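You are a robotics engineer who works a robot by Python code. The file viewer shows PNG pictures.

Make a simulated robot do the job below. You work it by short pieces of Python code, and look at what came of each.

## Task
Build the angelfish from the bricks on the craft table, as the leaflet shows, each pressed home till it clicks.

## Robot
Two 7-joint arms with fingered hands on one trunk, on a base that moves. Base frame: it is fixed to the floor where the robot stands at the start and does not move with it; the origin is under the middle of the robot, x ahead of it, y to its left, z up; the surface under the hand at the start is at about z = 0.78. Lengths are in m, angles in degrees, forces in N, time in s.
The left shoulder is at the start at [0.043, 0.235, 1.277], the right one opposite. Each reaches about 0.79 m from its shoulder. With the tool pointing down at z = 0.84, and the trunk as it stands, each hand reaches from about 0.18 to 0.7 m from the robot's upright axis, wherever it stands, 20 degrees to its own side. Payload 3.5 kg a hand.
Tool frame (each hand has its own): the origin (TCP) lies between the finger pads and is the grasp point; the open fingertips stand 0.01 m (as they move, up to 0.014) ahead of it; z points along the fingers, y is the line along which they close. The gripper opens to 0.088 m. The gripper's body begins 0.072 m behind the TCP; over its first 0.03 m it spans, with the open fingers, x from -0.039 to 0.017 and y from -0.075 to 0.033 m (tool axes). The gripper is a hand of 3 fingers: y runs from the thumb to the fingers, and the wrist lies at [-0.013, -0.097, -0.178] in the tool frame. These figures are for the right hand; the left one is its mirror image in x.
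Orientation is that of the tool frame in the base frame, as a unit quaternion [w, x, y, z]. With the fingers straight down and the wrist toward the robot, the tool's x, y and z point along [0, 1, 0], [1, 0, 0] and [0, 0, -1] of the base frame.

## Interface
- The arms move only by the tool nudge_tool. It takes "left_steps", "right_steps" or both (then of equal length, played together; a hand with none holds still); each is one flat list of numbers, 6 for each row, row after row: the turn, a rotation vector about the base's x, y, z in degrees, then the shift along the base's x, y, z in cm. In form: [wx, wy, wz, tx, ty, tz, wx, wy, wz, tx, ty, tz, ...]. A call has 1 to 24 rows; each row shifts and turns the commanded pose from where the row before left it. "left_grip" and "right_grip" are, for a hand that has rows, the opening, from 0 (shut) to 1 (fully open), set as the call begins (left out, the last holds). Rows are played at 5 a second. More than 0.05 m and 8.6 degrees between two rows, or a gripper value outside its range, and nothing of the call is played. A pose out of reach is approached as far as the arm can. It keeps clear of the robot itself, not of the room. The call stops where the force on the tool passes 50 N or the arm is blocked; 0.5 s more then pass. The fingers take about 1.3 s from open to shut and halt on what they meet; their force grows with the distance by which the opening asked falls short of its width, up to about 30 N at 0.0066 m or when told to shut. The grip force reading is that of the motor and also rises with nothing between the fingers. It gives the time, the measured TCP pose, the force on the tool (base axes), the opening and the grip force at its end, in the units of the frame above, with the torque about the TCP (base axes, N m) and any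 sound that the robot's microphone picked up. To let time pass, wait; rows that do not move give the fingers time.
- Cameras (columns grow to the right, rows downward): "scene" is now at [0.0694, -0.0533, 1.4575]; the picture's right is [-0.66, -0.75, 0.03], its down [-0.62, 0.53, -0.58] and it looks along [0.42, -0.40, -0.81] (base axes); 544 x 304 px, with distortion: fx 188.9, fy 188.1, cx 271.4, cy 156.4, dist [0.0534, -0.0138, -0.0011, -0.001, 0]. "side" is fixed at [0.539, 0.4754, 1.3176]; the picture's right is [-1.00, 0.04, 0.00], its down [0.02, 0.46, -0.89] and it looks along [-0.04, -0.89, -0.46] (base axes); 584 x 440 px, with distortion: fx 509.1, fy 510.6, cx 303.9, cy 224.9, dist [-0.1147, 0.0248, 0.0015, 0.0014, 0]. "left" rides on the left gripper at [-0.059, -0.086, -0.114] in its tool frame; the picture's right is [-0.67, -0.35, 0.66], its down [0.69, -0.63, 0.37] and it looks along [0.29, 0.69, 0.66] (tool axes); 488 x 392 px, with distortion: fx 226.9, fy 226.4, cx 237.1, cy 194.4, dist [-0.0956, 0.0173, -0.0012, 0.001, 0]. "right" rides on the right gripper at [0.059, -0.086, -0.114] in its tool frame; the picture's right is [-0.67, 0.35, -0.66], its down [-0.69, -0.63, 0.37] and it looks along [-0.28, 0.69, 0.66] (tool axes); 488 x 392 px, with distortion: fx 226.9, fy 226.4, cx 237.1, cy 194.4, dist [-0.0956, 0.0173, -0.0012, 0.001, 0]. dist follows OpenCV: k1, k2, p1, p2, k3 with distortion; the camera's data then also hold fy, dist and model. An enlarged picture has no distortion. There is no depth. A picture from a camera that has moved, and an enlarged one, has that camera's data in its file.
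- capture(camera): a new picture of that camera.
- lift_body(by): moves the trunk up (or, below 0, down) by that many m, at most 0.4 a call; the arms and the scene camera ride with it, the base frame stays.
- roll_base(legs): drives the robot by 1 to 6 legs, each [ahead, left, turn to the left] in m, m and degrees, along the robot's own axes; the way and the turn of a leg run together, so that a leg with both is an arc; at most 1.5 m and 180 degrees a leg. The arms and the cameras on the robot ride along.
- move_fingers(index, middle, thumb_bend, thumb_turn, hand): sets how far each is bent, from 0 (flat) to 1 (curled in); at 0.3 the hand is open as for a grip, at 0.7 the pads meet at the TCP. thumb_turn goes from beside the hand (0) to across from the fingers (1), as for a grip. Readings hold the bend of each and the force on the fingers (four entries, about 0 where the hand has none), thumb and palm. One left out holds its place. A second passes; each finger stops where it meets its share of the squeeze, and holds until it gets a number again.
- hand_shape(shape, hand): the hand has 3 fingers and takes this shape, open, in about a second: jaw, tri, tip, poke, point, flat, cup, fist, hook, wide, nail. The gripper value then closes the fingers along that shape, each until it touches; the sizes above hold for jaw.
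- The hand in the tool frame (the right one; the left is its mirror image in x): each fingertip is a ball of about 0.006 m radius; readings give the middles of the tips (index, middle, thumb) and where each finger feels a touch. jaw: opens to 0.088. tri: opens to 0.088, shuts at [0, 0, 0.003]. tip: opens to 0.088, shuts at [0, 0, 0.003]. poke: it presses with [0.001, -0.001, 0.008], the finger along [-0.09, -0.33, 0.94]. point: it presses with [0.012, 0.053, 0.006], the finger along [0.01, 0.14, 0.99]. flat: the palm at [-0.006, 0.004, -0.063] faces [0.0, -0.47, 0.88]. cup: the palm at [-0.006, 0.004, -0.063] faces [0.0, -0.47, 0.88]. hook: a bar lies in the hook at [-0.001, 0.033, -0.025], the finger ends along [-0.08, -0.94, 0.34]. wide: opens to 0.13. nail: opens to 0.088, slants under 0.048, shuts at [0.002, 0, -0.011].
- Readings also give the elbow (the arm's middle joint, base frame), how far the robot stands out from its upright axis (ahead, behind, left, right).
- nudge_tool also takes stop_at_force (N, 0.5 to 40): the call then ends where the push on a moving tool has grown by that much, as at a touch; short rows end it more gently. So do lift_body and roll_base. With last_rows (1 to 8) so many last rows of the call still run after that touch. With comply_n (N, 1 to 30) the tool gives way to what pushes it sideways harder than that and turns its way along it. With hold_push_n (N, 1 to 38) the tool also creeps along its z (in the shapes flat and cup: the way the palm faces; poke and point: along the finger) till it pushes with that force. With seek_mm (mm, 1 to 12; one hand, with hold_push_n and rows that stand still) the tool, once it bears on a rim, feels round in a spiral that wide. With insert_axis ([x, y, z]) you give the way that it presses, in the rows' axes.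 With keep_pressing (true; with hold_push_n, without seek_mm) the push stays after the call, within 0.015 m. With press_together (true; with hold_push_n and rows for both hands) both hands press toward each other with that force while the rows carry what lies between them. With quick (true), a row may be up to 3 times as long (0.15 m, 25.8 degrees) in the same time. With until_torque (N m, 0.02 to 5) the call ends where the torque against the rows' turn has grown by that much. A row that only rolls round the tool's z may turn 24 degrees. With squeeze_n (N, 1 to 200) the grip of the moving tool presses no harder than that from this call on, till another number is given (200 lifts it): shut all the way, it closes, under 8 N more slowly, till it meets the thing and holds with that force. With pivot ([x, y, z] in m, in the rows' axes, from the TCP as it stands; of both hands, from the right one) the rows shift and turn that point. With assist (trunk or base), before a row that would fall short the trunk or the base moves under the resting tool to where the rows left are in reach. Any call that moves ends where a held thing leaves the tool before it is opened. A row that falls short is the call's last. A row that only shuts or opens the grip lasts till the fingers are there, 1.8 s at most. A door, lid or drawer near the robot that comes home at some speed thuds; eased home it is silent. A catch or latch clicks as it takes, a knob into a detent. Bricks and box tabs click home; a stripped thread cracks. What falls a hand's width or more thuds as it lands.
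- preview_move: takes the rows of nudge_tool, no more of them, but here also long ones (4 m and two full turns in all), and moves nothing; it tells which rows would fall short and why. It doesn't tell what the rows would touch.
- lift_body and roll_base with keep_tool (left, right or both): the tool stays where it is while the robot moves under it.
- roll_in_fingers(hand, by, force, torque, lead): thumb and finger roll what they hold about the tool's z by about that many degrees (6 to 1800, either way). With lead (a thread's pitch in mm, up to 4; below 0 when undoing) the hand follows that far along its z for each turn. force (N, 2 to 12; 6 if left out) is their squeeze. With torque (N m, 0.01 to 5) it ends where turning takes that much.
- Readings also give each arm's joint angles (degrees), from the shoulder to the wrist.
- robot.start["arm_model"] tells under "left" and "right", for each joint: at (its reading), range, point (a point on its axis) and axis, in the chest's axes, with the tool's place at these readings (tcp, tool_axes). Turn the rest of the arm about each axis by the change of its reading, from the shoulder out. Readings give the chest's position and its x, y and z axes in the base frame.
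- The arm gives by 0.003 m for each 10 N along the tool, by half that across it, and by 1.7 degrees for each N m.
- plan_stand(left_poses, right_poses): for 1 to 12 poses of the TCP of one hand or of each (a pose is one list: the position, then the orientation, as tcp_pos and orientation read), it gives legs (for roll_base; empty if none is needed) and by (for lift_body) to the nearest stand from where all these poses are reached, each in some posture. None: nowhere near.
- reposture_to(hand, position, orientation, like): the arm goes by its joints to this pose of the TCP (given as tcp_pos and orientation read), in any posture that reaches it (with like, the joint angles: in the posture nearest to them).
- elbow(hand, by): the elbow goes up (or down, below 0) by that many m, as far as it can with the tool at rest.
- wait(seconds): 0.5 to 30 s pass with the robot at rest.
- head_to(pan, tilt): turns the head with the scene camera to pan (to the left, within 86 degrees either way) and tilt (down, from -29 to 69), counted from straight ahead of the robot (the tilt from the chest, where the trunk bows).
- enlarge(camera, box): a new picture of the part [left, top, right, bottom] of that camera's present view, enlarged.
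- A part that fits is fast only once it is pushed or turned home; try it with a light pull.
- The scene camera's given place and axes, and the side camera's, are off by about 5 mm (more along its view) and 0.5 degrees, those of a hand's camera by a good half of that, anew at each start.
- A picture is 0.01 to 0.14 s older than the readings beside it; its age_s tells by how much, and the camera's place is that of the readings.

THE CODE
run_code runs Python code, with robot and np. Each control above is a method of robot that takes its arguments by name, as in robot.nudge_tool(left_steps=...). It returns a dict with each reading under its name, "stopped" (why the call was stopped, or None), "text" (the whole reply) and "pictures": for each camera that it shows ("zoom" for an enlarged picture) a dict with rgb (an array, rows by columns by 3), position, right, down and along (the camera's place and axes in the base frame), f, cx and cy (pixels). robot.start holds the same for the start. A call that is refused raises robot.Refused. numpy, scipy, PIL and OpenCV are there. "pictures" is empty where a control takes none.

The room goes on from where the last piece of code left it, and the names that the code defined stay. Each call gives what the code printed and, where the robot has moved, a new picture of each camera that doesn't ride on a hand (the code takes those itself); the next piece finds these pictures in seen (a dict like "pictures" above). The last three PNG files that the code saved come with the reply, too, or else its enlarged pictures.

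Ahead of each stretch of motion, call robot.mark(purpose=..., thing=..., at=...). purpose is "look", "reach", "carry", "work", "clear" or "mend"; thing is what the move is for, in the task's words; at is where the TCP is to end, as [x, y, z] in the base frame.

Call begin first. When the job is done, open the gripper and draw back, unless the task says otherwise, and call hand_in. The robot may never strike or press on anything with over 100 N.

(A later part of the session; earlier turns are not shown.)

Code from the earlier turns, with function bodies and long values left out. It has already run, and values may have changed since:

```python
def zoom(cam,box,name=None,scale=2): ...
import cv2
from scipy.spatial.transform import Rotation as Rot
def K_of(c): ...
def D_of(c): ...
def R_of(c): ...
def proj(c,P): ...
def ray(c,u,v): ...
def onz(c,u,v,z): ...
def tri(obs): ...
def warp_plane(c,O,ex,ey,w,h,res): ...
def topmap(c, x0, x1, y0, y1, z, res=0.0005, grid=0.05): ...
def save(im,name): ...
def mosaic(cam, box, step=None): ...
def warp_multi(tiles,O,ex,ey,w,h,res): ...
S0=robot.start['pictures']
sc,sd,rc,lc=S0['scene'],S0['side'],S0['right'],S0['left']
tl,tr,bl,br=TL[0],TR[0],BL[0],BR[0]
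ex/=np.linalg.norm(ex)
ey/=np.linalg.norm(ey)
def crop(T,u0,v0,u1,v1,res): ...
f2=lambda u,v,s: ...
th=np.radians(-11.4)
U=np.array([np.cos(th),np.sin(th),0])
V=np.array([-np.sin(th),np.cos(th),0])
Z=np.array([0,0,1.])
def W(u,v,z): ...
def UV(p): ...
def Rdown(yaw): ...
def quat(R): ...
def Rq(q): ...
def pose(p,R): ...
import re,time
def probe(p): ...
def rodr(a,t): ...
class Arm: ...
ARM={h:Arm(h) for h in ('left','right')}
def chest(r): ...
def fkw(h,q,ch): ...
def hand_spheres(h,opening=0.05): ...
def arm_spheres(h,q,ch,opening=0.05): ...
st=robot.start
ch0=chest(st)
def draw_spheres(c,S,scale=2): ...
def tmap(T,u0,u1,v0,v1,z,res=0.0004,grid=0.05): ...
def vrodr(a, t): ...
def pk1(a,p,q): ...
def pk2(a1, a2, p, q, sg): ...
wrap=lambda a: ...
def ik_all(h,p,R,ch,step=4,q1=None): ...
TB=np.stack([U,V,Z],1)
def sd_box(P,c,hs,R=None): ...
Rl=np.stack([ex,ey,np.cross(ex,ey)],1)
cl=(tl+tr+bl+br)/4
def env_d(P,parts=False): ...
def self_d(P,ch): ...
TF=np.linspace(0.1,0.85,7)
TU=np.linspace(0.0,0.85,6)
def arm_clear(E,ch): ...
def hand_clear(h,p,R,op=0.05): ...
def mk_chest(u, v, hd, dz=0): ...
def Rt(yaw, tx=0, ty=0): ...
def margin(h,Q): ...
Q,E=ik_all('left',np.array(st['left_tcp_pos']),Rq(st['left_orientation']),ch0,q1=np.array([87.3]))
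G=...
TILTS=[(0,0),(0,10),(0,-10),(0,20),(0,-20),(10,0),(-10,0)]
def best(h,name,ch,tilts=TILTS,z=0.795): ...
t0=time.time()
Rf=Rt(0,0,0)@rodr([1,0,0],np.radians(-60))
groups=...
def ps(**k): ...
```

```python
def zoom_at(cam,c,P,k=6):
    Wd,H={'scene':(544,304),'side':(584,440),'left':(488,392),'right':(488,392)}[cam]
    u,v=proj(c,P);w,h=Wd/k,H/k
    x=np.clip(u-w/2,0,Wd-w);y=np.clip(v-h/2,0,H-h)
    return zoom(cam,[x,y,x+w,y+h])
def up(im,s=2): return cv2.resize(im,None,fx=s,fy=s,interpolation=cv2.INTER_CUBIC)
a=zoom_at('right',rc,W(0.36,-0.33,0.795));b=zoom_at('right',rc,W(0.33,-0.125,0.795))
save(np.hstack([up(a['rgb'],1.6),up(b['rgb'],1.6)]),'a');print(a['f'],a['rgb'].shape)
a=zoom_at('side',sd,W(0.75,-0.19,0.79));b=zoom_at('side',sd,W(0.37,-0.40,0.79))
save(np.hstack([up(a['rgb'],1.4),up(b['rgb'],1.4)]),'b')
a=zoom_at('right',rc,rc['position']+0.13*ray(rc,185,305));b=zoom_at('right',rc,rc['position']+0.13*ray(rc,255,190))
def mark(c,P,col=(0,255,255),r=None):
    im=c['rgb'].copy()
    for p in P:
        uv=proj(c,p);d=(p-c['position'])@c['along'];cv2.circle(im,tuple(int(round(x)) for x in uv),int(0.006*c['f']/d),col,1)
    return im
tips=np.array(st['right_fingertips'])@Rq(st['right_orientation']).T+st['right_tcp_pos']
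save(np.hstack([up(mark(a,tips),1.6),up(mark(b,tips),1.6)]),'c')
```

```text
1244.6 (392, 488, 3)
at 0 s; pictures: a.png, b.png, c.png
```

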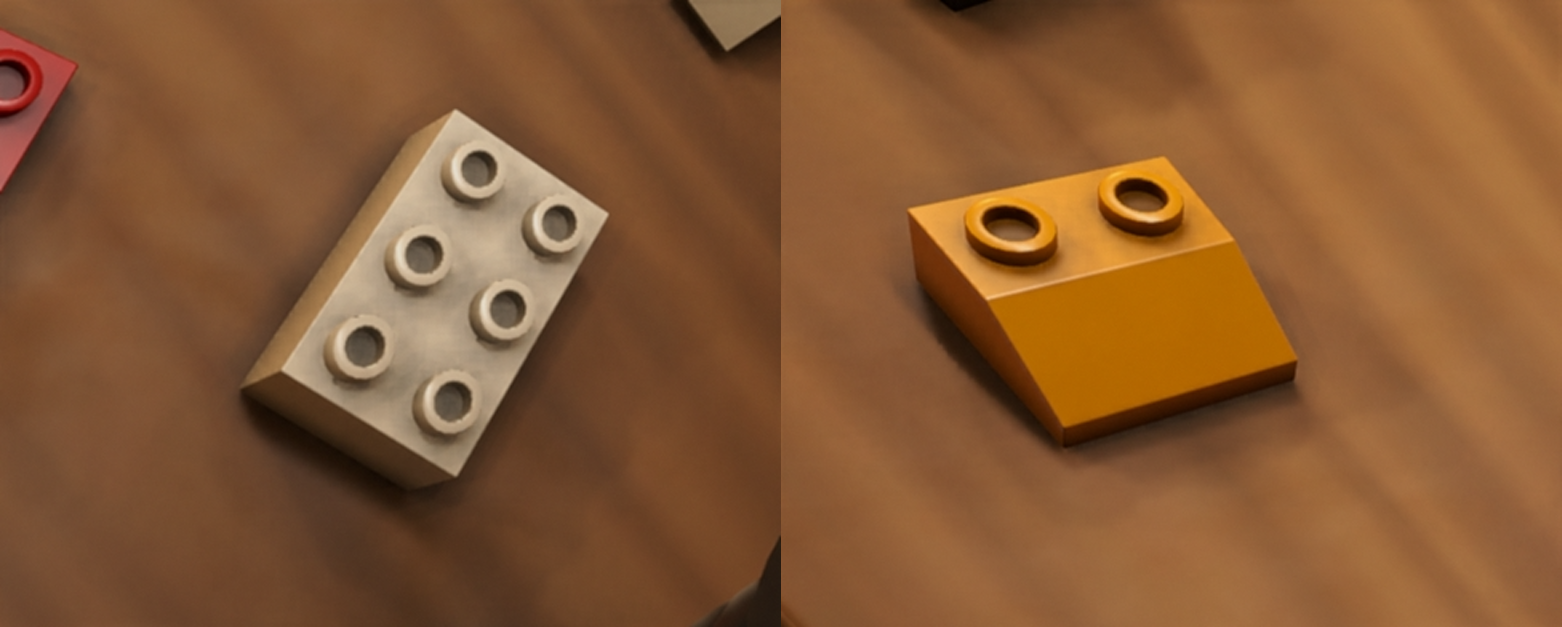

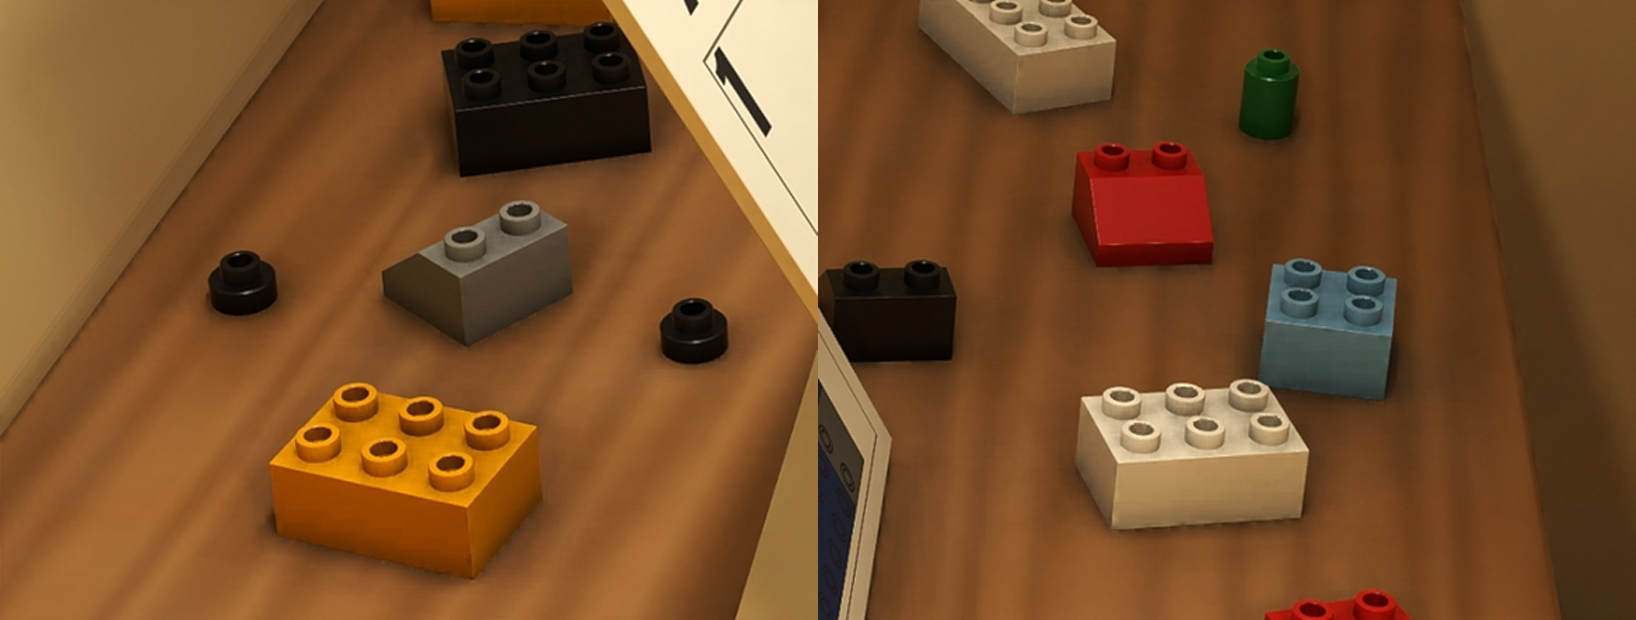

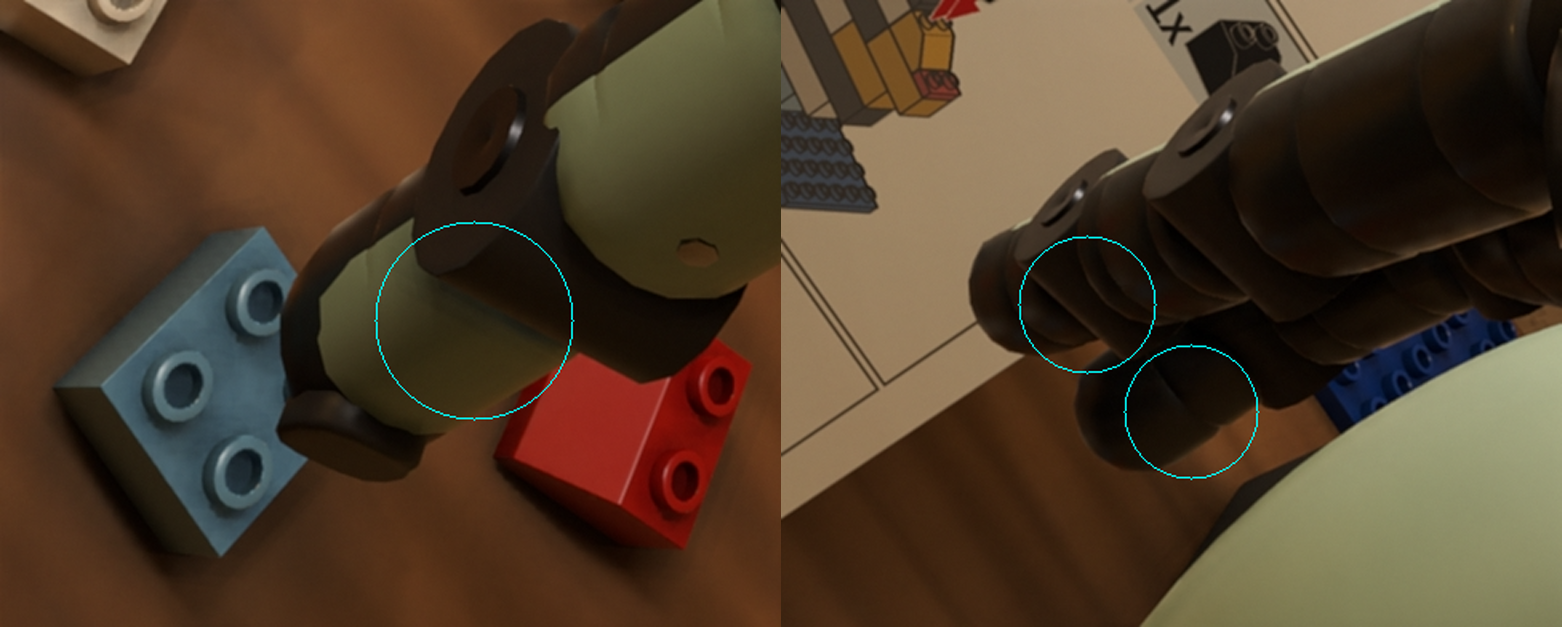

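```python
src=r'''
from scipy.optimize import least_squares
from scipy.ndimage import map_coordinates, gaussian_filter
DIM=dict(p=0.016,gap=0.0001,H=0.0192,P=0.0064,rs=0.0047,rh=0.0030,hs=0.0042,lip=0.006,rr=0.0078)
CAL={k:np.zeros(6) for k in ('right','left','scene','side')}
def cal(c,cam,x=None):
    x=CAL[cam] if x is None else x
    R=R_of(c);R2=Rot.from_rotvec(x[3:]).as_matrix().T@R
    d=dict(c);d['position']=c['position']+R.T@x[:3];d['right'],d['down'],d['along']=R2;d['cam']=cam;d['raw']=c
    return d
def TT(p,R):
    T=np.eye(4);T[:3,:3]=R;T[:3,3]=p;return T
def Tuv(u,v,z,yaw): return TT(W(u,v,z),rodr(Z,np.radians(yaw)+th))
def ap(T,P): return np.asarray(P)@T[:3,:3].T+T[:3,3]
def dT(x): return TT(x[:3],Rot.from_rotvec(x[3:6]).as_matrix())
def shape(kind,D=None):
    """kind=(type,nx,ny); origin at bottom centre, x = length (slope falls to +x)"""
    D=D or DIM;t,nx,ny=kind;p=D['p'];h=D['P'] if t in('plate','rplate') else D['H']
    a=nx*p/2-D['gap'];b=ny*p/2-D['gap']
    studs=[((i-(nx-1)/2)*p,(j-(ny-1)/2)*p) for i in range(nx if t!='slope' else 1) for j in range(ny)]
    segs=[];cyl=[(x,y,h,h+D['hs'],D['rs']) for x,y in studs];planes=None
    circ=[(x,y,h+D['hs'],D['rs'],'so') for x,y in studs]+[(x,y,h+D['hs'],D['rh'],'sh') for x,y in studs]
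    if t in('round','rplate'):
        cyl.append((0,0,0,h,D['rr']));circ+=[(0,0,h,D['rr'],'t'),(0,0,0,D['rr'],'b')]
    else:
        pr=[(-a,0),(a,0),(a,h),(-a,h)] if t!='slope' else [(-a,0),(a,0),(a,D['lip']),(D.get('sx',0),h),(-a,h)]
        planes=[((0,1,0),b),((0,-1,0),b)]
        for i,(x,z) in enumerate(pr):
            x2,z2=pr[(i+1)%len(pr)];n=np.array([z2-z,0,x-x2]);n=n/np.linalg.norm(n);planes.append((n,n[0]*x+n[2]*z))
            tag='b' if (z==0 and z2==0) else 'e'
            segs+=[((x,b,z),(x2,b,z2),tag),((x,-b,z),(x2,-b,z2),tag),((x,-b,z),(x,b,z),'b' if z==0 else 'e')]
    return dict(segs=segs,circ=circ,cyl=cyl,planes=planes,h=h,studs=studs,rad=np.sqrt(a*a+b*b+(h+.005)**2))
def edge_pts(kind,camloc,D=None,tags=None):
    s=shape(kind,D);P=[];Tn=[];G=[]
    s0=shape(kind,DIM) if D else s
    for (a,b,g),(a0,b0,_) in zip(s['segs'],s0['segs']):
        a=np.array(a);b=np.array(b);L=np.linalg.norm(np.array(b0)-a0);n=max(2,int(L/0.0016))
        for t in (np.arange(n)+.5)/n*0.9+0.05: P.append(a+(b-a)*t);Tn.append((b-a)/np.linalg.norm(b-a));G.append(g)
    for x,y,z,r,g in s['circ']:
        n=12 if g=='sh' else 16 if g=='so' else 24
        for t in np.arange(n)*2*np.pi/n: P.append((x+r*np.cos(t),y+r*np.sin(t),z));Tn.append((-np.sin(t),np.cos(t),0));G.append(g)
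    for x,y,z0,z1,r in s['cyl']:
        if r<0.006: continue
        d=np.array([camloc[0]-x,camloc[1]-y]);L=max(np.linalg.norm(d),r*1.01);a0=np.arctan2(d[1],d[0]);da=np.arccos(r/L)
        for t in (a0-da,a0+da):
            for f in np.linspace(.15,.85,8 if z1-z0>0.01 else 3): P.append((x+r*np.cos(t),y+r*np.sin(t),z0+(z1-z0)*f));Tn.append((0,0,1));G.append('e')
    return np.array(P,float),np.array(Tn,float),np.array(G)
def occluded(Pw,C,objs,eps=0.00025):
    occ=np.zeros(len(Pw),bool)
    for kind,T in objs:
        s=shape(kind);Ti=np.linalg.inv(T);P=ap(Ti,Pw);d=ap(Ti,C)-P;L=np.linalg.norm(d,axis=1);d=d/L[:,None]
        tt=np.clip(-(P*d).sum(1),0,L);near=np.linalg.norm(P+tt[:,None]*d,axis=1)<s['rad']
        if not near.any(): continue
        idx=np.where(near)[0];P=P[idx];d=d[idx];L=L[idx];o=np.zeros(len(P),bool)
        if s['planes']:
            t0=np.zeros(len(P));t1=L.copy()
            for n,k in s['planes']:
                n=np.array(n,float);dn=d@n;dn=np.where(np.abs(dn)<1e-9,1e-9,dn);t=(k-eps-P@n)/dn
                t0=np.where(dn<0,np.maximum(t0,t),t0);t1=np.where(dn>0,np.minimum(t1,t),t1)
            o|=t1>t0
        cy=np.array(s['cyl']);q=P[:,None,:2]-cy[None,:,:2];A=(d[:,:2]**2).sum(1)[:,None]+1e-12;B=(q*d[:,None,:2]).sum(2);Cc=(q*q).sum(2)-(cy[:,4]-eps)**2
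        disc=B*B-A*Cc;sq=np.sqrt(np.maximum(disc,0));dz=np.where(np.abs(d[:,2])<1e-9,1e-9,d[:,2])[:,None]
        za=(cy[:,2]-P[:,2:3])/dz;zb=(cy[:,3]-eps-P[:,2:3])/dz
        t0=np.maximum(np.maximum((-B-sq)/A,np.minimum(za,zb)),0);t1=np.minimum((-B+sq)/A,np.maximum(za,zb))
        o|=((disc>0)&(t1>t0)).any(1);occ[idx]|=o
    return occ
def occ_spheres(Pw,C,S):
    if S is None or not len(S): return np.zeros(len(Pw),bool)
    d=C-Pw;L=np.linalg.norm(d,axis=1);d=d/L[:,None];q=S[None,:,:3]-Pw[:,None];t=np.clip((q*d[:,None]).sum(2),0,L[:,None])
    return (np.linalg.norm(q-t[...,None]*d[:,None],axis=2)<S[:,3]).any(1)
def occ_leaf(Pw,C):
    n=Rl[:,2];d=C-Pw;t=((cl-Pw)@n)/(d@n);X=(Pw+t[:,None]*d-cl)@Rl
    return (t>0)&(t<1)&(np.abs(X[:,0])<0.213)&(np.abs(X[:,1])<0.155)
def prep(c,sig=1.0):
    raw=c.get('raw',c);key='_g%.1f'%sig
    if key not in raw:
        I=np.log(raw['rgb'].astype(np.float32)+14.)
        I=cv2.GaussianBlur(I,(0,0),sig);raw[key]=(cv2.Sobel(I,-1,1,0)/8,cv2.Sobel(I,-1,0,1)/8)
    return raw[key]
def gsamp(g,uv,n):
    sh=uv.shape[:-1];m=uv.reshape(1,-1,2).astype(np.float32);n=np.broadcast_to(n,uv.shape).reshape(-1,2)
    out=[]
    for i in range(0,m.shape[1],30000):
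        mm=m[:,i:i+30000];gx=cv2.remap(g[0],mm,None,cv2.INTER_LINEAR)[0];gy=cv2.remap(g[1],mm,None,cv2.INTER_LINEAR)[0];nn=n[i:i+30000]
        a=np.linalg.norm(gx*nn[:,:1]+gy*nn[:,1:],axis=1);b=np.linalg.norm(-gx*nn[:,1:]+gy*nn[:,:1],axis=1)
        out.append(np.maximum(a-0.7*b,0))
    return np.concatenate(out).reshape(sh)
def visible(c,kind,T,others=(),S=None,skip=()):
    camloc=ap(np.linalg.inv(T),c['position']);P,Tn,G=edge_pts(kind,camloc)
    Pw=ap(T,P);uv=proj(c,Pw);H,Wd=c['rgb'].shape[:2]
    ok=(uv[:,0]>6)&(uv[:,0]<Wd-7)&(uv[:,1]>6)&(uv[:,1]<H-7)&((Pw-c['position'])@c['along']>0.02)&~np.isin(G,list(skip))
    if S is None: S=c.get('raw',c).get('S')
    i=np.where(ok)[0]
    if len(i): i=i[~(occluded(Pw[i],c['position'],[(kind,T)]+list(others))|occ_spheres(Pw[i],c['position'],S)|occ_leaf(Pw[i],c['position']))]
    t=proj(c,Pw[i]+0.0002*Tn[i]@T[:3,:3].T)-uv[i];t/=np.linalg.norm(t,axis=1)[:,None]+1e-12
    return dict(i=i,P=P[i],uv=uv[i],n=np.c_[-t[:,1],t[:,0]],G=G[i],camloc=camloc)
def measure(c,kind,T,others=(),rng=4,S=None,skip=(),sig=1.0):
    v=visible(c,kind,T,others,S,skip)
    if len(v['i'])<3: return None
    s=np.arange(-rng-1,rng+1.01,0.5);g=gsamp(prep(c,sig),v['uv'][:,None]+s[None,:,None]*v['n'][:,None],v['n'][:,None])
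    pk=np.zeros_like(g,bool);pk[:,1:-1]=(g[:,1:-1]>=g[:,:-2])&(g[:,1:-1]>g[:,2:])
    sc=np.where(pk,g*np.exp(-0.5*(s/(0.7*rng))**2),0);k=np.clip(sc.argmax(1),1,len(s)-2);r=np.arange(len(k))
    a,b,d=g[r,k-1],g[r,k],g[r,k+1];off=s[k]+0.5*np.clip(0.5*(a-d)/(a-2*b+d-1e-12),-1,1)
    ok=(sc[r,k]>0)&(b>0.012);w=np.clip(b/0.05,0,1)*np.where(v['G']=='b',0.5,1)
    return dict(c=c,kind=kind,i=v['i'][ok],P=v['P'][ok],q=(v['uv']+off[:,None]*v['n'])[ok],n=v['n'][ok],w=w[ok],G=v['G'][ok],camloc=v['camloc'],nvis=len(k))
def resid(m,c,T,P=None):
    return ((proj(c,ap(T,m['P'] if P is None else P))-m['q'])*m['n']).sum(1)
def coarse(cs,parts,T,rad=0.008,step=0.0008,yaws=(0,),others=(),S=None,zs=(0,)):
    """parts: list of (kind,Tlocal); search T*shift(x,y,z,yaw)"""
    best=(-1,None);vs=[]
    for c in cs:
        px=c['f']/((T[:3,3]-c['position'])@c['along']);sig=max(1.0,round(px*step*0.5,1))
        for j,(kind,Tl) in enumerate(parts):
            v=visible(c,kind,T@Tl,[(k,T@t) for jj,(k,t) in enumerate(parts) if jj!=j]+list(others),S)
            if len(v['i']): vs.append((c,prep(c,sig),ap(Tl,v['P']),v['n'],sig))
    g=np.arange(-rad,rad+1e-9,step);X=np.array([(x,y,z) for x in g for y in g for z in zs])
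    for yw in yaws:
        Rz=rodr(Z,np.radians(yw));tot=np.zeros(len(X));N=0
        for c,gr,P,n,sig in vs:
            Pw=ap(T,(P@Rz.T)[None]+X[:,None]);tot+=np.minimum(gsamp(gr,proj(c,Pw),n[None])*sig,0.08).sum(1);N+=len(P)
        k=tot.argmax()
        if tot[k]/max(N,1)>best[0]: best=(tot[k]/max(N,1),T@TT(X[k],Rz))
    return best[1],best[0]
def fit(cs,parts,T,prior=(0.003,0.003,0.003,3,3,3),others=(),rngs=(0.001,0.0006,0.0004),S=None,skip=(),T0=None):
    T0=T if T0 is None else T0;pr=np.r_[prior[:3],np.radians(prior[3:])];D0=np.linalg.inv(T0)@T
    x=np.r_[D0[:3,3],Rot.from_matrix(D0[:3,:3]).as_rotvec()]
    for rg in rngs:
        T=T0@dT(x);ms=[]
        for c in cs:
            px=c['f']/((T[:3,3]-c['position'])@c['along'])
            for j,(kind,Tl) in enumerate(parts):
                m=measure(c,kind,T@Tl,[(k,T@t) for jj,(k,t) in enumerate(parts) if jj!=j]+list(others),max(1.5,rg*px),S,skip,sig=1.0 if px<6000 else 1.5)
                if m and len(m['i']): ms.append((m,Tl,px))
        if not ms: return T,dict(n=0)
        def f(y):
            Tn=T0@dT(y*pr);r=np.concatenate([resid(m,m['c'],Tn@Tl)*m['w']/max(0.6,px*0.00012) for m,Tl,px in ms])
            return np.r_[np.sign(r)*np.sqrt(2*np.log1p(r*r/2)),3*y]
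        s=least_squares(f,x/pr,method='lm');x=s.x*pr
    T=T0@dT(x);r=np.concatenate([resid(m,m['c'],T@Tl)/px for m,Tl,px in ms]);cov=np.linalg.inv(s.jac.T@s.jac);sd=np.sqrt(np.diag(cov))*pr*2
    return T,dict(n=len(r),nvis=sum(m['nvis'] for m,_,_ in ms),med_mm=round(float(np.median(np.abs(r))*1000),3),sd=np.r_[sd[:3]*1000,np.degrees(sd[3:])].round(2))
def overlay(c,objs,s=2,S=None,col=(0,255,255),gam=0.7):
    im=cv2.resize((255*(c['rgb']/255.)**gam).astype(np.uint8),None,fx=s,fy=s,interpolation=cv2.INTER_CUBIC)
    for j,(kind,T) in enumerate(objs):
        v=visible(c,kind,T,[o for jj,o in enumerate(objs) if jj!=j],S)
        for uv in v['uv']: cv2.circle(im,tuple(int(round(x)) for x in (uv+.5)*s-.5),1,col,-1)
    return im
def show(T):
    p=UV(T[:3,3]);R=TB.T@T[:3,:3]
    return 'u %.4f v %.4f z %.4f yaw %.2f tilt(%.2f,%.2f)'%(p[0],p[1],p[2],np.degrees(np.arctan2(R[1,0],R[0,0])),np.degrees(R[0,2]),np.degrees(R[1,2]))
'''
open('vis.py','w').write(src);exec(src)
B=lambda t,a,b:(t,a,b)
KIND=dict(lblue=B('brick',2,2),plate=B('plate',10,6),whiteA=B('brick',4,2),whiteB=B('brick',4,2),blk6=B('brick',6,2),orA=B('brick',3,2),orB=B('brick',3,2),blk3=B('brick',3,2),red4=B('brick',2,2),orS=B('slope',2,2),wh3=B('brick',3,2),redS=B('slope',2,2),redP=B('plate',2,1),blkSA=B('slope',2,2),blk2=B('brick',2,1),blkSB=B('slope',2,2),rp1=B('rplate',1,1),rp2=B('rplate',1,1),grey=B('slope',2,2),grA=B('round',1,1),grB=B('round',1,1))
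INIT=dict(lblue=(0.338,-0.396,-5),plate=(0.763,-0.474,-91),whiteA=(0.42,-0.57,-62),whiteB=(0.51,-0.605,-70),blk6=(0.363,-0.012,-77),orA=(0.728,-0.127,-10),orB=(0.776,-0.356,5),blk3=(0.75,-0.287,24),red4=(0.394,-0.188,42),orS=(0.338,-0.117,-90),wh3=(0.373,-0.326,16),redS=(0.385,-0.455,100),redP=(0.338,-0.265,22),blkSA=(0.45,-0.395,-80),blk2=(0.783,-0.618,3),blkSB=(0.615,-0.6,30),rp1=(0.798,-0.205,0),rp2=(0.687,-0.201,0),grey=(0.743,-0.214,-35),grA=(0.347,-0.532,0),grB=(0.705,-0.58,0))
POSE={k:Tuv(v[0],v[1],0.78,v[2]) for k,v in INIT.items()}
seenby=dict(side='lblue plate whiteA whiteB blk6 orA orB blk3 red4 orS wh3 redS redP blkSA blk2 rp1 rp2 grey grA'.split(),scene='lblue plate blk6 red4 orS wh3 redP blkSA blk2'.split(),right='lblue whiteA whiteB blk6 red4 orS wh3 redS redP blkSA grA'.split(),left=['blk6'])
PIC={};LOC={}
I4=np.eye(4)
for cam,names in seenby.items():
    for n in names:
        c=zoom_at(cam,S0[cam],POSE[n][:3,3]+[0,0,0.012],k=6);PIC[cam,n]=c;cc=cal(c,cam)
        T,s=coarse([cc],[(KIND[n],I4)],POSE[n],rad=0.007 if n=='plate' else 0.014,step=0.001,yaws=(-4,0,4))
        T,info=fit([cc],[(KIND[n],I4)],T,prior=(0.003,0.003,0.01,1,1,5));LOC[cam,n]=T
        print(cam,n,round(s,3),show(T),info['n'],info['med_mm'])
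def sheet(ims,cols,size=(390,300)):
    ims=[cv2.resize(i,size,interpolation=cv2.INTER_AREA) for i in ims]
    while len(ims)%cols: ims.append(np.zeros_like(ims[0]))
    return np.vstack([np.hstack(ims[i:i+cols]) for i in range(0,len(ims),cols)])
def cropped(c,objs,s=3,half=None,gam=0.7):
    im=overlay(c,objs,s,gam=gam);T=objs[0][1];uv=proj(c,ap(T,[0,0,0.01]))*s;r=int(shape(objs[0][0])['rad']*1.15*c['f']/((T[:3,3]-c['position'])@c['along'])*s)
    return cv2.getRectSubPix(im,(int(2.6*r),2*r),(float(uv[0]),float(uv[1])))
save(sheet([cropped(cal(PIC[k],k[0]),[(KIND[k[1]],LOC[k])]) for k in PIC if k[0]=='side'],5,(330,254)),'a')
save(sheet([cropped(cal(PIC[k],k[0]),[(KIND[k[1]],LOC[k])]) for k in PIC if k[0]!='side'],5,(330,254)),'b')
```

```text
side lblue 0.076 u 0.3451 v -0.3973 z 0.7780 yaw -5.17 tilt(-0.32,0.01) 244 0.151
side plate 0.07 u 0.7648 v -0.4786 z 0.7790 yaw -91.14 tilt(-0.08,-0.35) 691 0.166
side whiteA 0.069 u 0.4287 v -0.5648 z 0.7780 yaw -62.27 tilt(-0.33,-0.34) 399 0.207
side whiteB 0.07 u 0.5174 v -0.5991 z 0.7800 yaw -70.00 tilt(-0.00,-0.00) 411 0.306
side blk6 0.071 u 0.3663 v -0.0155 z 0.7760 yaw -77.27 tilt(-0.58,-0.30) 430 0.092
side orA 0.075 u 0.7319 v -0.1303 z 0.7770 yaw -9.79 tilt(-0.60,-0.48) 302 0.126
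side orB 0.069 u 0.7759 v -0.3550 z 0.7800 yaw 5.00 tilt(-0.00,0.00) 198 0.203
side blk3 0.072 u 0.7500 v -0.2870 z 0.7800 yaw 24.00 tilt(-0.00,0.00) 304 0.307
side red4 0.072 u 0.4001 v -0.1923 z 0.7763 yaw 42.74 tilt(0.11,-0.12) 206 0.175
side orS 0.075 u 0.3491 v -0.1168 z 0.7797 yaw -89.99 tilt(-0.33,-0.03) 151 0.097
side wh3 0.072 u 0.3803 v -0.3260 z 0.7800 yaw 16.00 tilt(-0.00,0.00) 323 0.247
side redS 0.076 u 0.3913 v -0.4588 z 0.7783 yaw 102.98 tilt(0.04,-0.92) 164 0.184
side redP 0.075 u 0.3462 v -0.2653 z 0.7790 yaw 25.29 tilt(-0.06,-0.62) 110 0.127
side blkSA 0.07 u 0.4578 v -0.3937 z 0.7795 yaw -77.51 tilt(-0.49,0.16) 120 0.171
side blk2 0.07 u 0.7841 v -0.6216 z 0.7799 yaw 4.12 tilt(0.02,0.07) 113 0.236
side rp1 0.076 u 0.7974 v -0.2030 z 0.7799 yaw -4.00 tilt(0.03,-0.06) 55 0.217
side rp2 0.076 u 0.6875 v -0.2003 z 0.7797 yaw -4.00 tilt(-0.02,-0.15) 60 0.152
side grey 0.079 u 0.7448 v -0.2152 z 0.7787 yaw -33.77 tilt(-1.00,0.13) 177 0.106
side grA 0.076 u 0.3567 v -0.5288 z 0.7796 yaw 4.01 tilt(-0.01,-0.05) 75 0.345
scene lblue 0.073 u 0.3431 v -0.3961 z 0.7767 yaw -4.80 tilt(0.15,0.02) 244 0.191
scene plate 0.049 u 0.7617 v -0.4686 z 0.7791 yaw -91.15 tilt(0.57,-0.29) 808 0.59
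scene blk6 0.077 u 0.3639 v -0.0080 z 0.7766 yaw -77.20 tilt(0.53,-0.17) 549 0.136
scene red4 0.073 u 0.3990 v -0.1860 z 0.7755 yaw 44.40 tilt(0.14,0.05) 248 0.208
scene orS 0.077 u 0.3474 v -0.1152 z 0.7751 yaw -89.71 tilt(0.22,-0.20) 185 0.148
scene wh3 0.07 u 0.3768 v -0.3249 z 0.7800 yaw 16.00 tilt(0.00,-0.00) 324 0.319
scene redP 0.073 u 0.3419 v -0.2632 z 0.7803 yaw 25.72 tilt(-0.37,-0.32) 149 0.46
scene blkSA 0.071 u 0.4544 v -0.3912 z 0.7800 yaw -76.00 tilt(0.00,0.00) 211 0.36
scene blk2 0.062 u 0.7810 v -0.6141 z 0.7794 yaw 4.69 tilt(0.18,0.12) 155 0.532
right lblue 0.064 u 0.3303 v -0.4027 z 0.7772 yaw -5.59 tilt(-0.16,0.61) 214 0.068
right whiteA 0.075 u 0.4119 v -0.5711 z 0.7800 yaw -62.15 tilt(-0.19,-0.06) 412 0.116
right whiteB 0.074 u 0.5009 v -0.6094 z 0.7800 yaw -70.00 tilt(0.00,-0.00) 395 0.282
right blk6 0.064 u 0.3542 v -0.0140 z 0.7800 yaw -77.00 tilt(0.00,0.00) 244 0.217
right red4 0.075 u 0.3891 v -0.1899 z 0.7756 yaw 43.15 tilt(0.14,-0.10) 255 0.073
right orS 0.078 u 0.3373 v -0.1178 z 0.7761 yaw -90.32 tilt(0.39,-0.20) 168 0.118
right wh3 0.07 u 0.3664 v -0.3321 z 0.7800 yaw 16.00 tilt(-0.00,0.00) 210 0.295
right redS 0.063 u 0.3772 v -0.4661 z 0.7759 yaw 102.92 tilt(0.25,-0.50) 156 0.088
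right redP 0.075 u 0.3327 v -0.2686 z 0.7773 yaw 23.07 tilt(-0.02,0.19) 116 0.16
right blkSA 0.069 u 0.4440 v -0.4010 z 0.7779 yaw -78.69 tilt(0.28,0.63) 198 0.11
right grA 0.077 u 0.3399 v -0.5410 z 0.7774 yaw -3.95 tilt(0.33,0.27) 76 0.15
left blk6 0.066 u 0.3578 v -0.0204 z 0.7800 yaw -77.00 tilt(0.00,-0.00) 482 0.295
at 0 s; pictures: a.png, b.png
```

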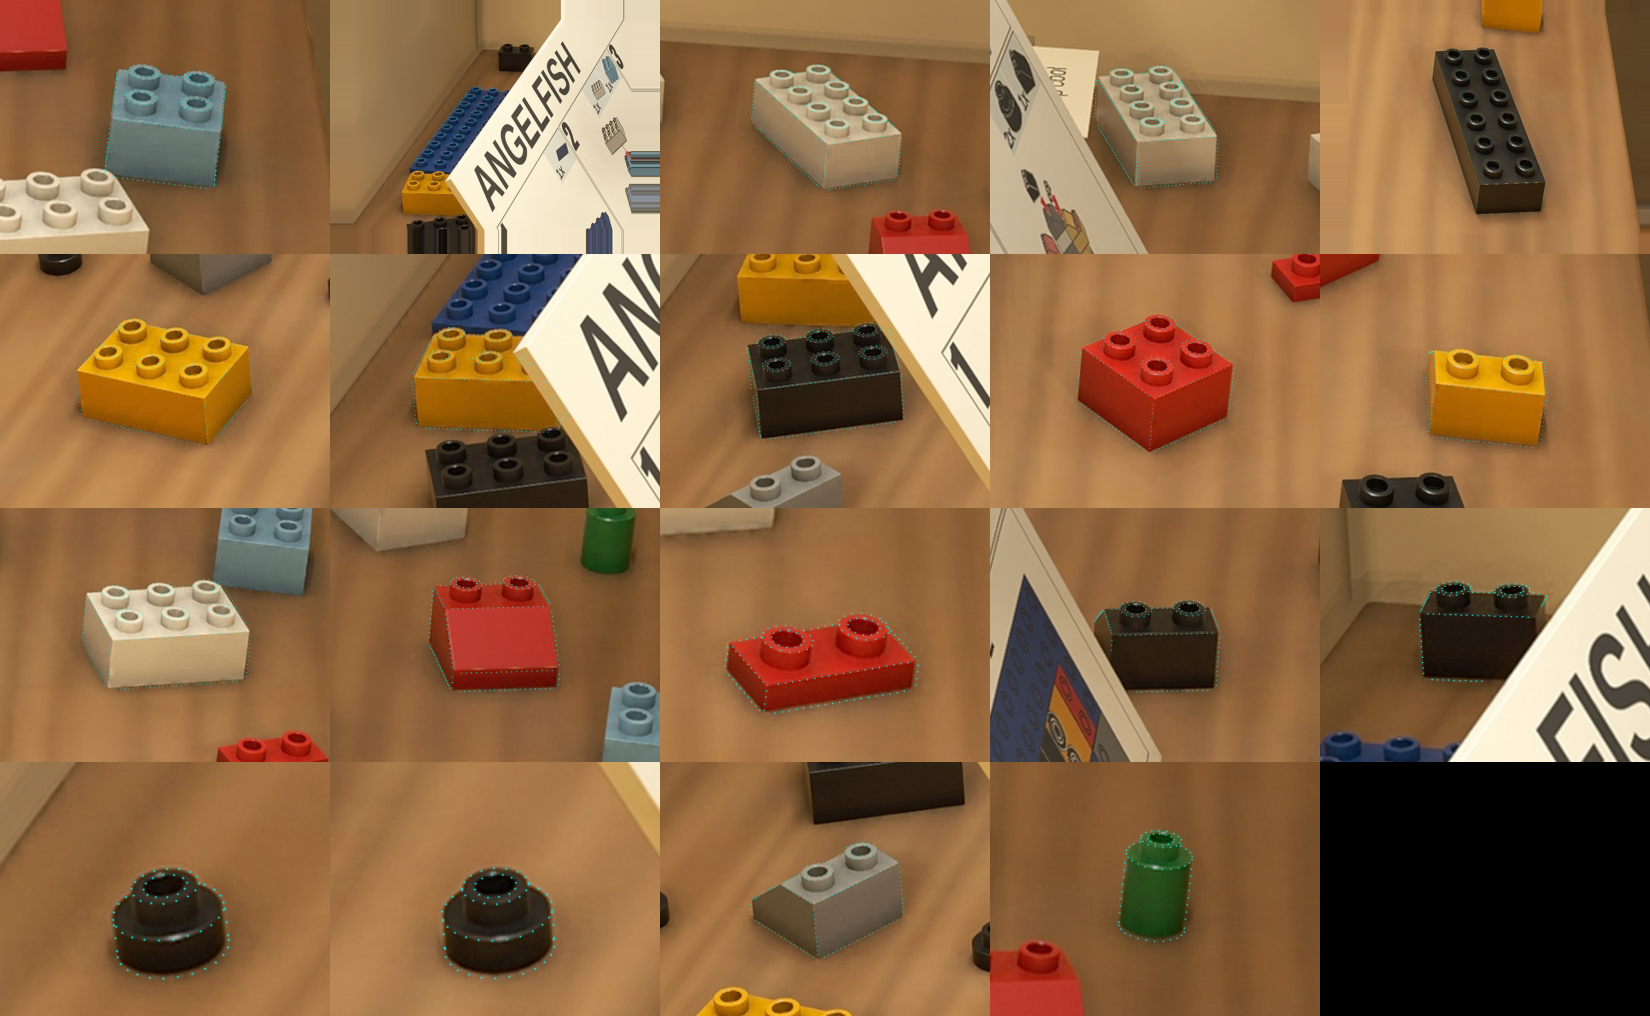

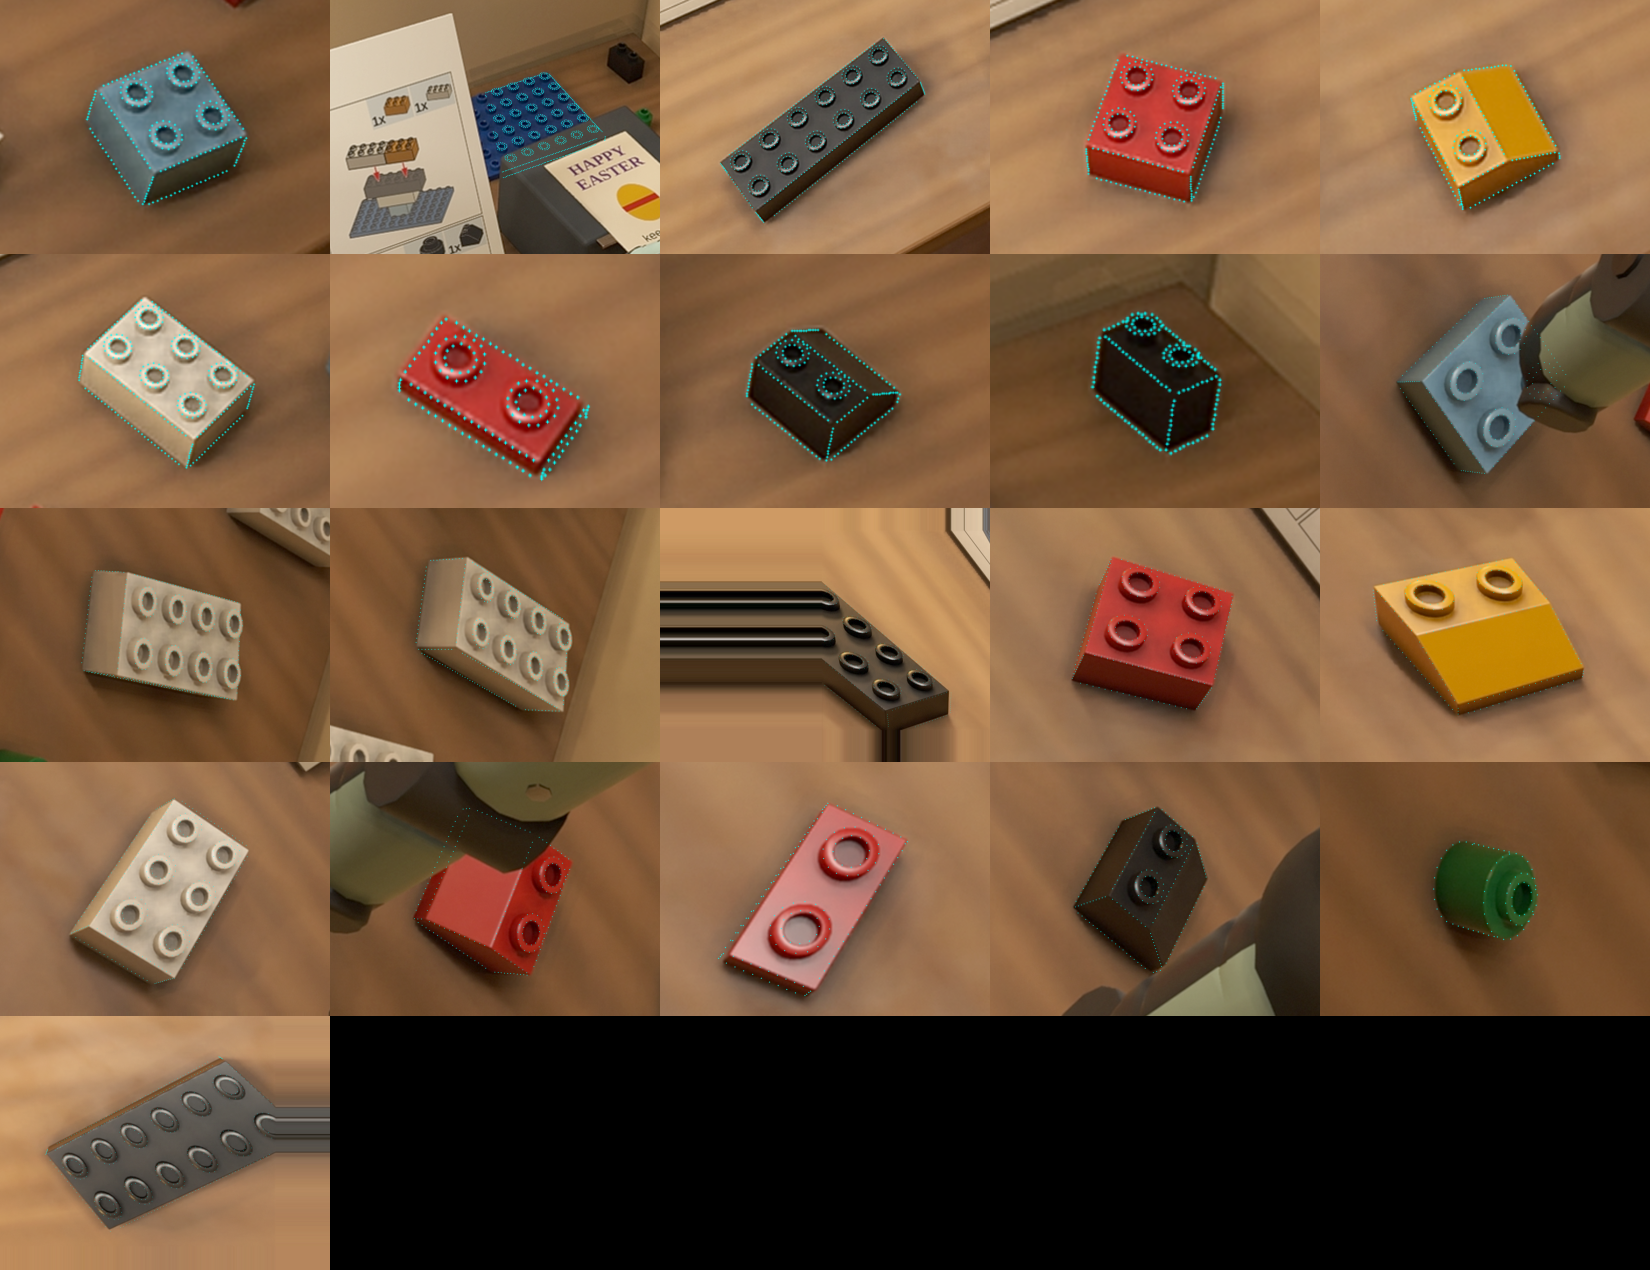

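```python
src2=r'''
def gn(f,x,npri,it=6,eps=1e-3):
    x=np.array(x,float)
    for k in range(it):
        r=f(x);J=np.stack([(f(x+eps*e)-r)/eps for e in np.eye(len(x))],1)
        w=1/(1+r*r/2);w[len(r)-npri:]=1
        Hs=J.T@(J*w[:,None]);dx=-np.linalg.solve(Hs,J.T@(w*r));x=x+dx
        if np.abs(dx).max()<1e-3: break
    return x,np.linalg.inv(Hs)
def fit(cs,parts,T,prior=(0.003,0.003,0.003,3,3,3),others=(),rngs=(0.001,0.0006,0.0004),S=None,skip=(),T0=None):
    T0=T if T0 is None else T0;pr=np.r_[prior[:3],np.radians(prior[3:])];D0=np.linalg.inv(T0)@T
    x=np.r_[D0[:3,3],Rot.from_matrix(D0[:3,:3]).as_rotvec()]
    for rg in rngs:
        T=T0@dT(x);ms=[]
        for c in cs:
            px=c['f']/((T[:3,3]-c['position'])@c['along'])
            for j,(kind,Tl) in enumerate(parts):
                m=measure(c,kind,T@Tl,[(k,T@t) for jj,(k,t) in enumerate(parts) if jj!=j]+list(others),max(1.5,rg*px),S,skip,sig=1.0 if px<6000 else 1.5)
                if m and len(m['i']): ms.append((m,Tl,px))
        if not ms: return T,dict(n=0)
        def f(y):
            Tn=T0@dT(y*pr);return np.r_[np.concatenate([resid(m,m['c'],Tn@Tl)*m['w']/max(0.6,px*0.00012) for m,Tl,px in ms]),3*y]
        y,cov=gn(f,x/pr,6);x=y*pr
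    T=T0@dT(x);r=np.concatenate([resid(m,m['c'],T@Tl)/px for m,Tl,px in ms]);sd=np.sqrt(np.diag(cov))*pr*3
    return T,dict(n=len(r),nvis=sum(m['nvis'] for m,_,_ in ms),med_mm=round(float(np.median(np.abs(r))*1000),3),sd=np.r_[sd[:3]*1000,np.degrees(sd[3:])].round(2))
'''
open('vis2.py','w').write(src2);exec(src2)
keys=[k for k in PIC if k!=('scene','plate')]
for k in keys:
    LOC[k],info=fit([cal(PIC[k],k[0])],[(KIND[k[1]],I4)],LOC[k],prior=(0.005,0.005,0.01,1,1,5))
dn=['gap','H','P','rs','rh','hs','lip','rr']
def dimjac(m):
    P0=edge_pts(m['kind'],m['camloc'])[0][m['i']];J=[]
    for d in dn:
        D=dict(DIM);D[d]+=1e-4;J.append((edge_pts(m['kind'],m['camloc'],D)[0][m['i']]-P0)/1e-4)
    return np.stack(J,-1)
names=sorted({k[1] for k in keys});cams=['side','scene','right','left'];ZT=0.776
Pz={n:np.array([*UV(np.mean([LOC[k][:3,3] for k in keys if k[1]==n],0))[:2],np.radians(INIT[n][2])]) for n in names}
cp=dict(side=(0.005,0.5),scene=(0.005,0.5),right=(0.003,0.3),left=(0.003,0.3))
for rnd in range(3):
    ms=[]
    for k in keys:
        c=cal(PIC[k],k[0]) if rnd else cal(PIC[k],k[0],np.zeros(6));T=LOC[k] if rnd==0 else Tuv(*Pz[k[1]][:2],ZT,np.degrees(Pz[k[1]][2]))
        m=measure(c,KIND[k[1]],T,rng=2.5);m['J']=dimjac(m);m['k']=k;ms.append(m)
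    sc_=np.r_[np.concatenate([[cp[c][0]]*3+[np.radians(cp[c][1])]*3 for c in cams]),0.01,[0.001]*len(dn),[0.02,0.02,0.2]*len(names)]
    x0=np.r_[np.concatenate([CAL[c] for c in cams]),ZT,np.zeros(len(dn)),np.concatenate([Pz[n] for n in names])];mu=x0.copy();mu[:24]=0
    def f(y):
        x=mu+y*sc_;dd=x[25:25+len(dn)];pz=x[25+len(dn):].reshape(-1,3);out=[]
        Ts={n:Tuv(p[0],p[1],x[24],np.degrees(p[2])) for n,p in zip(names,pz)}
        for m in ms:
            ci=cams.index(m['k'][0]);out.append(resid(m,cal(PIC[m['k']],m['k'][0],x[6*ci:6*ci+6]),Ts[m['k'][1]],m['P']+m['J']@dd)*m['w']/0.7)
        return np.r_[np.concatenate(out),3*y]
    y,cov=gn(f,(x0-mu)/sc_,len(mu),it=8 if rnd==0 else 4);x=mu+y*sc_
    for i,c in enumerate(cams): CAL[c]=x[6*i:6*i+6]
    ZT=x[24]
    for d,v_ in zip(dn,x[25:]): DIM[d]+=v_
    Pz=dict(zip(names,x[25+len(dn):].reshape(-1,3)))
    print(rnd,'med px',np.median(np.abs(f(y)))*0.7,'ZT',ZT,{d:round(DIM[d]*1000,2) for d in dn})
sd_=np.sqrt(np.diag(cov))*sc_*3
for i,c in enumerate(cams): print(c,(CAL[c][:3]*1000).round(1),np.degrees(CAL[c][3:]).round(2),(sd_[6*i:6*i+3]*1000).round(1))
for n in names: POSE[n]=Tuv(*Pz[n][:2],ZT,np.degrees(Pz[n][2]));print(n,show(POSE[n]))
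a=zoom_at('right',rc,rc['position']+0.13*ray(rc,185,305));b=zoom_at('right',rc,rc['position']+0.13*ray(rc,255,190))
save(np.hstack([up(mark(cal(a,'right'),tips),1.6),up(mark(cal(b,'right'),tips),1.6)]),'c')
```

```text
0 med px 0.2793646147753332 ZT 0.7789962675024886 {'gap': np.float64(0.26), 'H': np.float64(18.73), 'P': np.float64(5.9), 'rs': np.float64(4.58), 'rh': np.float64(2.9), 'hs': np.float64(4.27), 'lip': np.float64(6.57), 'rr': np.float64(7.67)}
1 med px 0.2757082685062148 ZT 0.779315598300445 {'gap': np.float64(0.27), 'H': np.float64(18.72), 'P': np.float64(5.89), 'rs': np.float64(4.57), 'rh': np.float64(2.9), 'hs': np.float64(4.26), 'lip': np.float64(6.58), 'rr': np.float64(7.64)}
2 med px 0.2767874632958062 ZT 0.7793889566543164 {'gap': np.float64(0.27), 'H': np.float64(18.72), 'P': np.float64(5.89), 'rs': np.float64(4.57), 'rh': np.float64(2.9), 'hs': np.float64(4.26), 'lip': np.float64(6.58), 'rr': np.float64(7.64)}
side [ 0.9  0.1 -2. ] [ 0.13  0.59 -0.23] [2.6 1.9 2. ]
scene [ 3.1  3.6 -4.9] [0.11 0.71 0.32] [2.3 1.9 1.9]
right [2.8 2.8 2.3] [ 0.25 -0.06  0.01] [1.8 1.8 1.9]
left [-2.7  1.1  2.4] [-0.21  0.06  0.23] [2. 2. 2.]
blk2 u 0.7725 v -0.6318 z 0.7794 yaw 4.77 tilt(0.00,0.00)
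blk3 u 0.7398 v -0.2931 z 0.7794 yaw 24.33 tilt(0.00,0.00)
blk6 u 0.3563 v -0.0158 z 0.7794 yaw -77.84 tilt(0.00,0.00)
blkSA u 0.4456 v -0.4026 z 0.7794 yaw -77.93 tilt(0.00,0.00)
grA u 0.3422 v -0.5416 z 0.7794 yaw -5.46 tilt(0.00,0.00)
grey u 0.7339 v -0.2188 z 0.7794 yaw -34.38 tilt(0.00,0.00)
lblue u 0.3320 v -0.4045 z 0.7794 yaw -5.34 tilt(0.00,0.00)
orA u 0.7208 v -0.1316 z 0.7794 yaw -10.27 tilt(0.00,0.00)
orB u 0.7652 v -0.3620 z 0.7794 yaw 6.19 tilt(0.00,0.00)
orS u 0.3382 v -0.1224 z 0.7794 yaw -90.59 tilt(0.00,0.00)
plate u 0.7531 v -0.4849 z 0.7794 yaw -91.64 tilt(0.00,0.00)
red4 u 0.3893 v -0.1938 z 0.7794 yaw 43.30 tilt(0.00,0.00)
redP u 0.3343 v -0.2720 z 0.7794 yaw 24.52 tilt(0.00,0.00)
redS u 0.3784 v -0.4669 z 0.7794 yaw 102.87 tilt(0.00,0.00)
rp1 u 0.7877 v -0.2082 z 0.7794 yaw 0.90 tilt(0.00,0.00)
rp2 u 0.6777 v -0.2060 z 0.7794 yaw -0.85 tilt(0.00,0.00)
wh3 u 0.3681 v -0.3349 z 0.7794 yaw 16.31 tilt(0.00,0.00)
whiteA u 0.4149 v -0.5737 z 0.7794 yaw -62.13 tilt(0.00,0.00)
whiteB u 0.5044 v -0.6119 z 0.7794 yaw -70.89 tilt(0.00,0.00)
at 0 s; pictures: c.png
```

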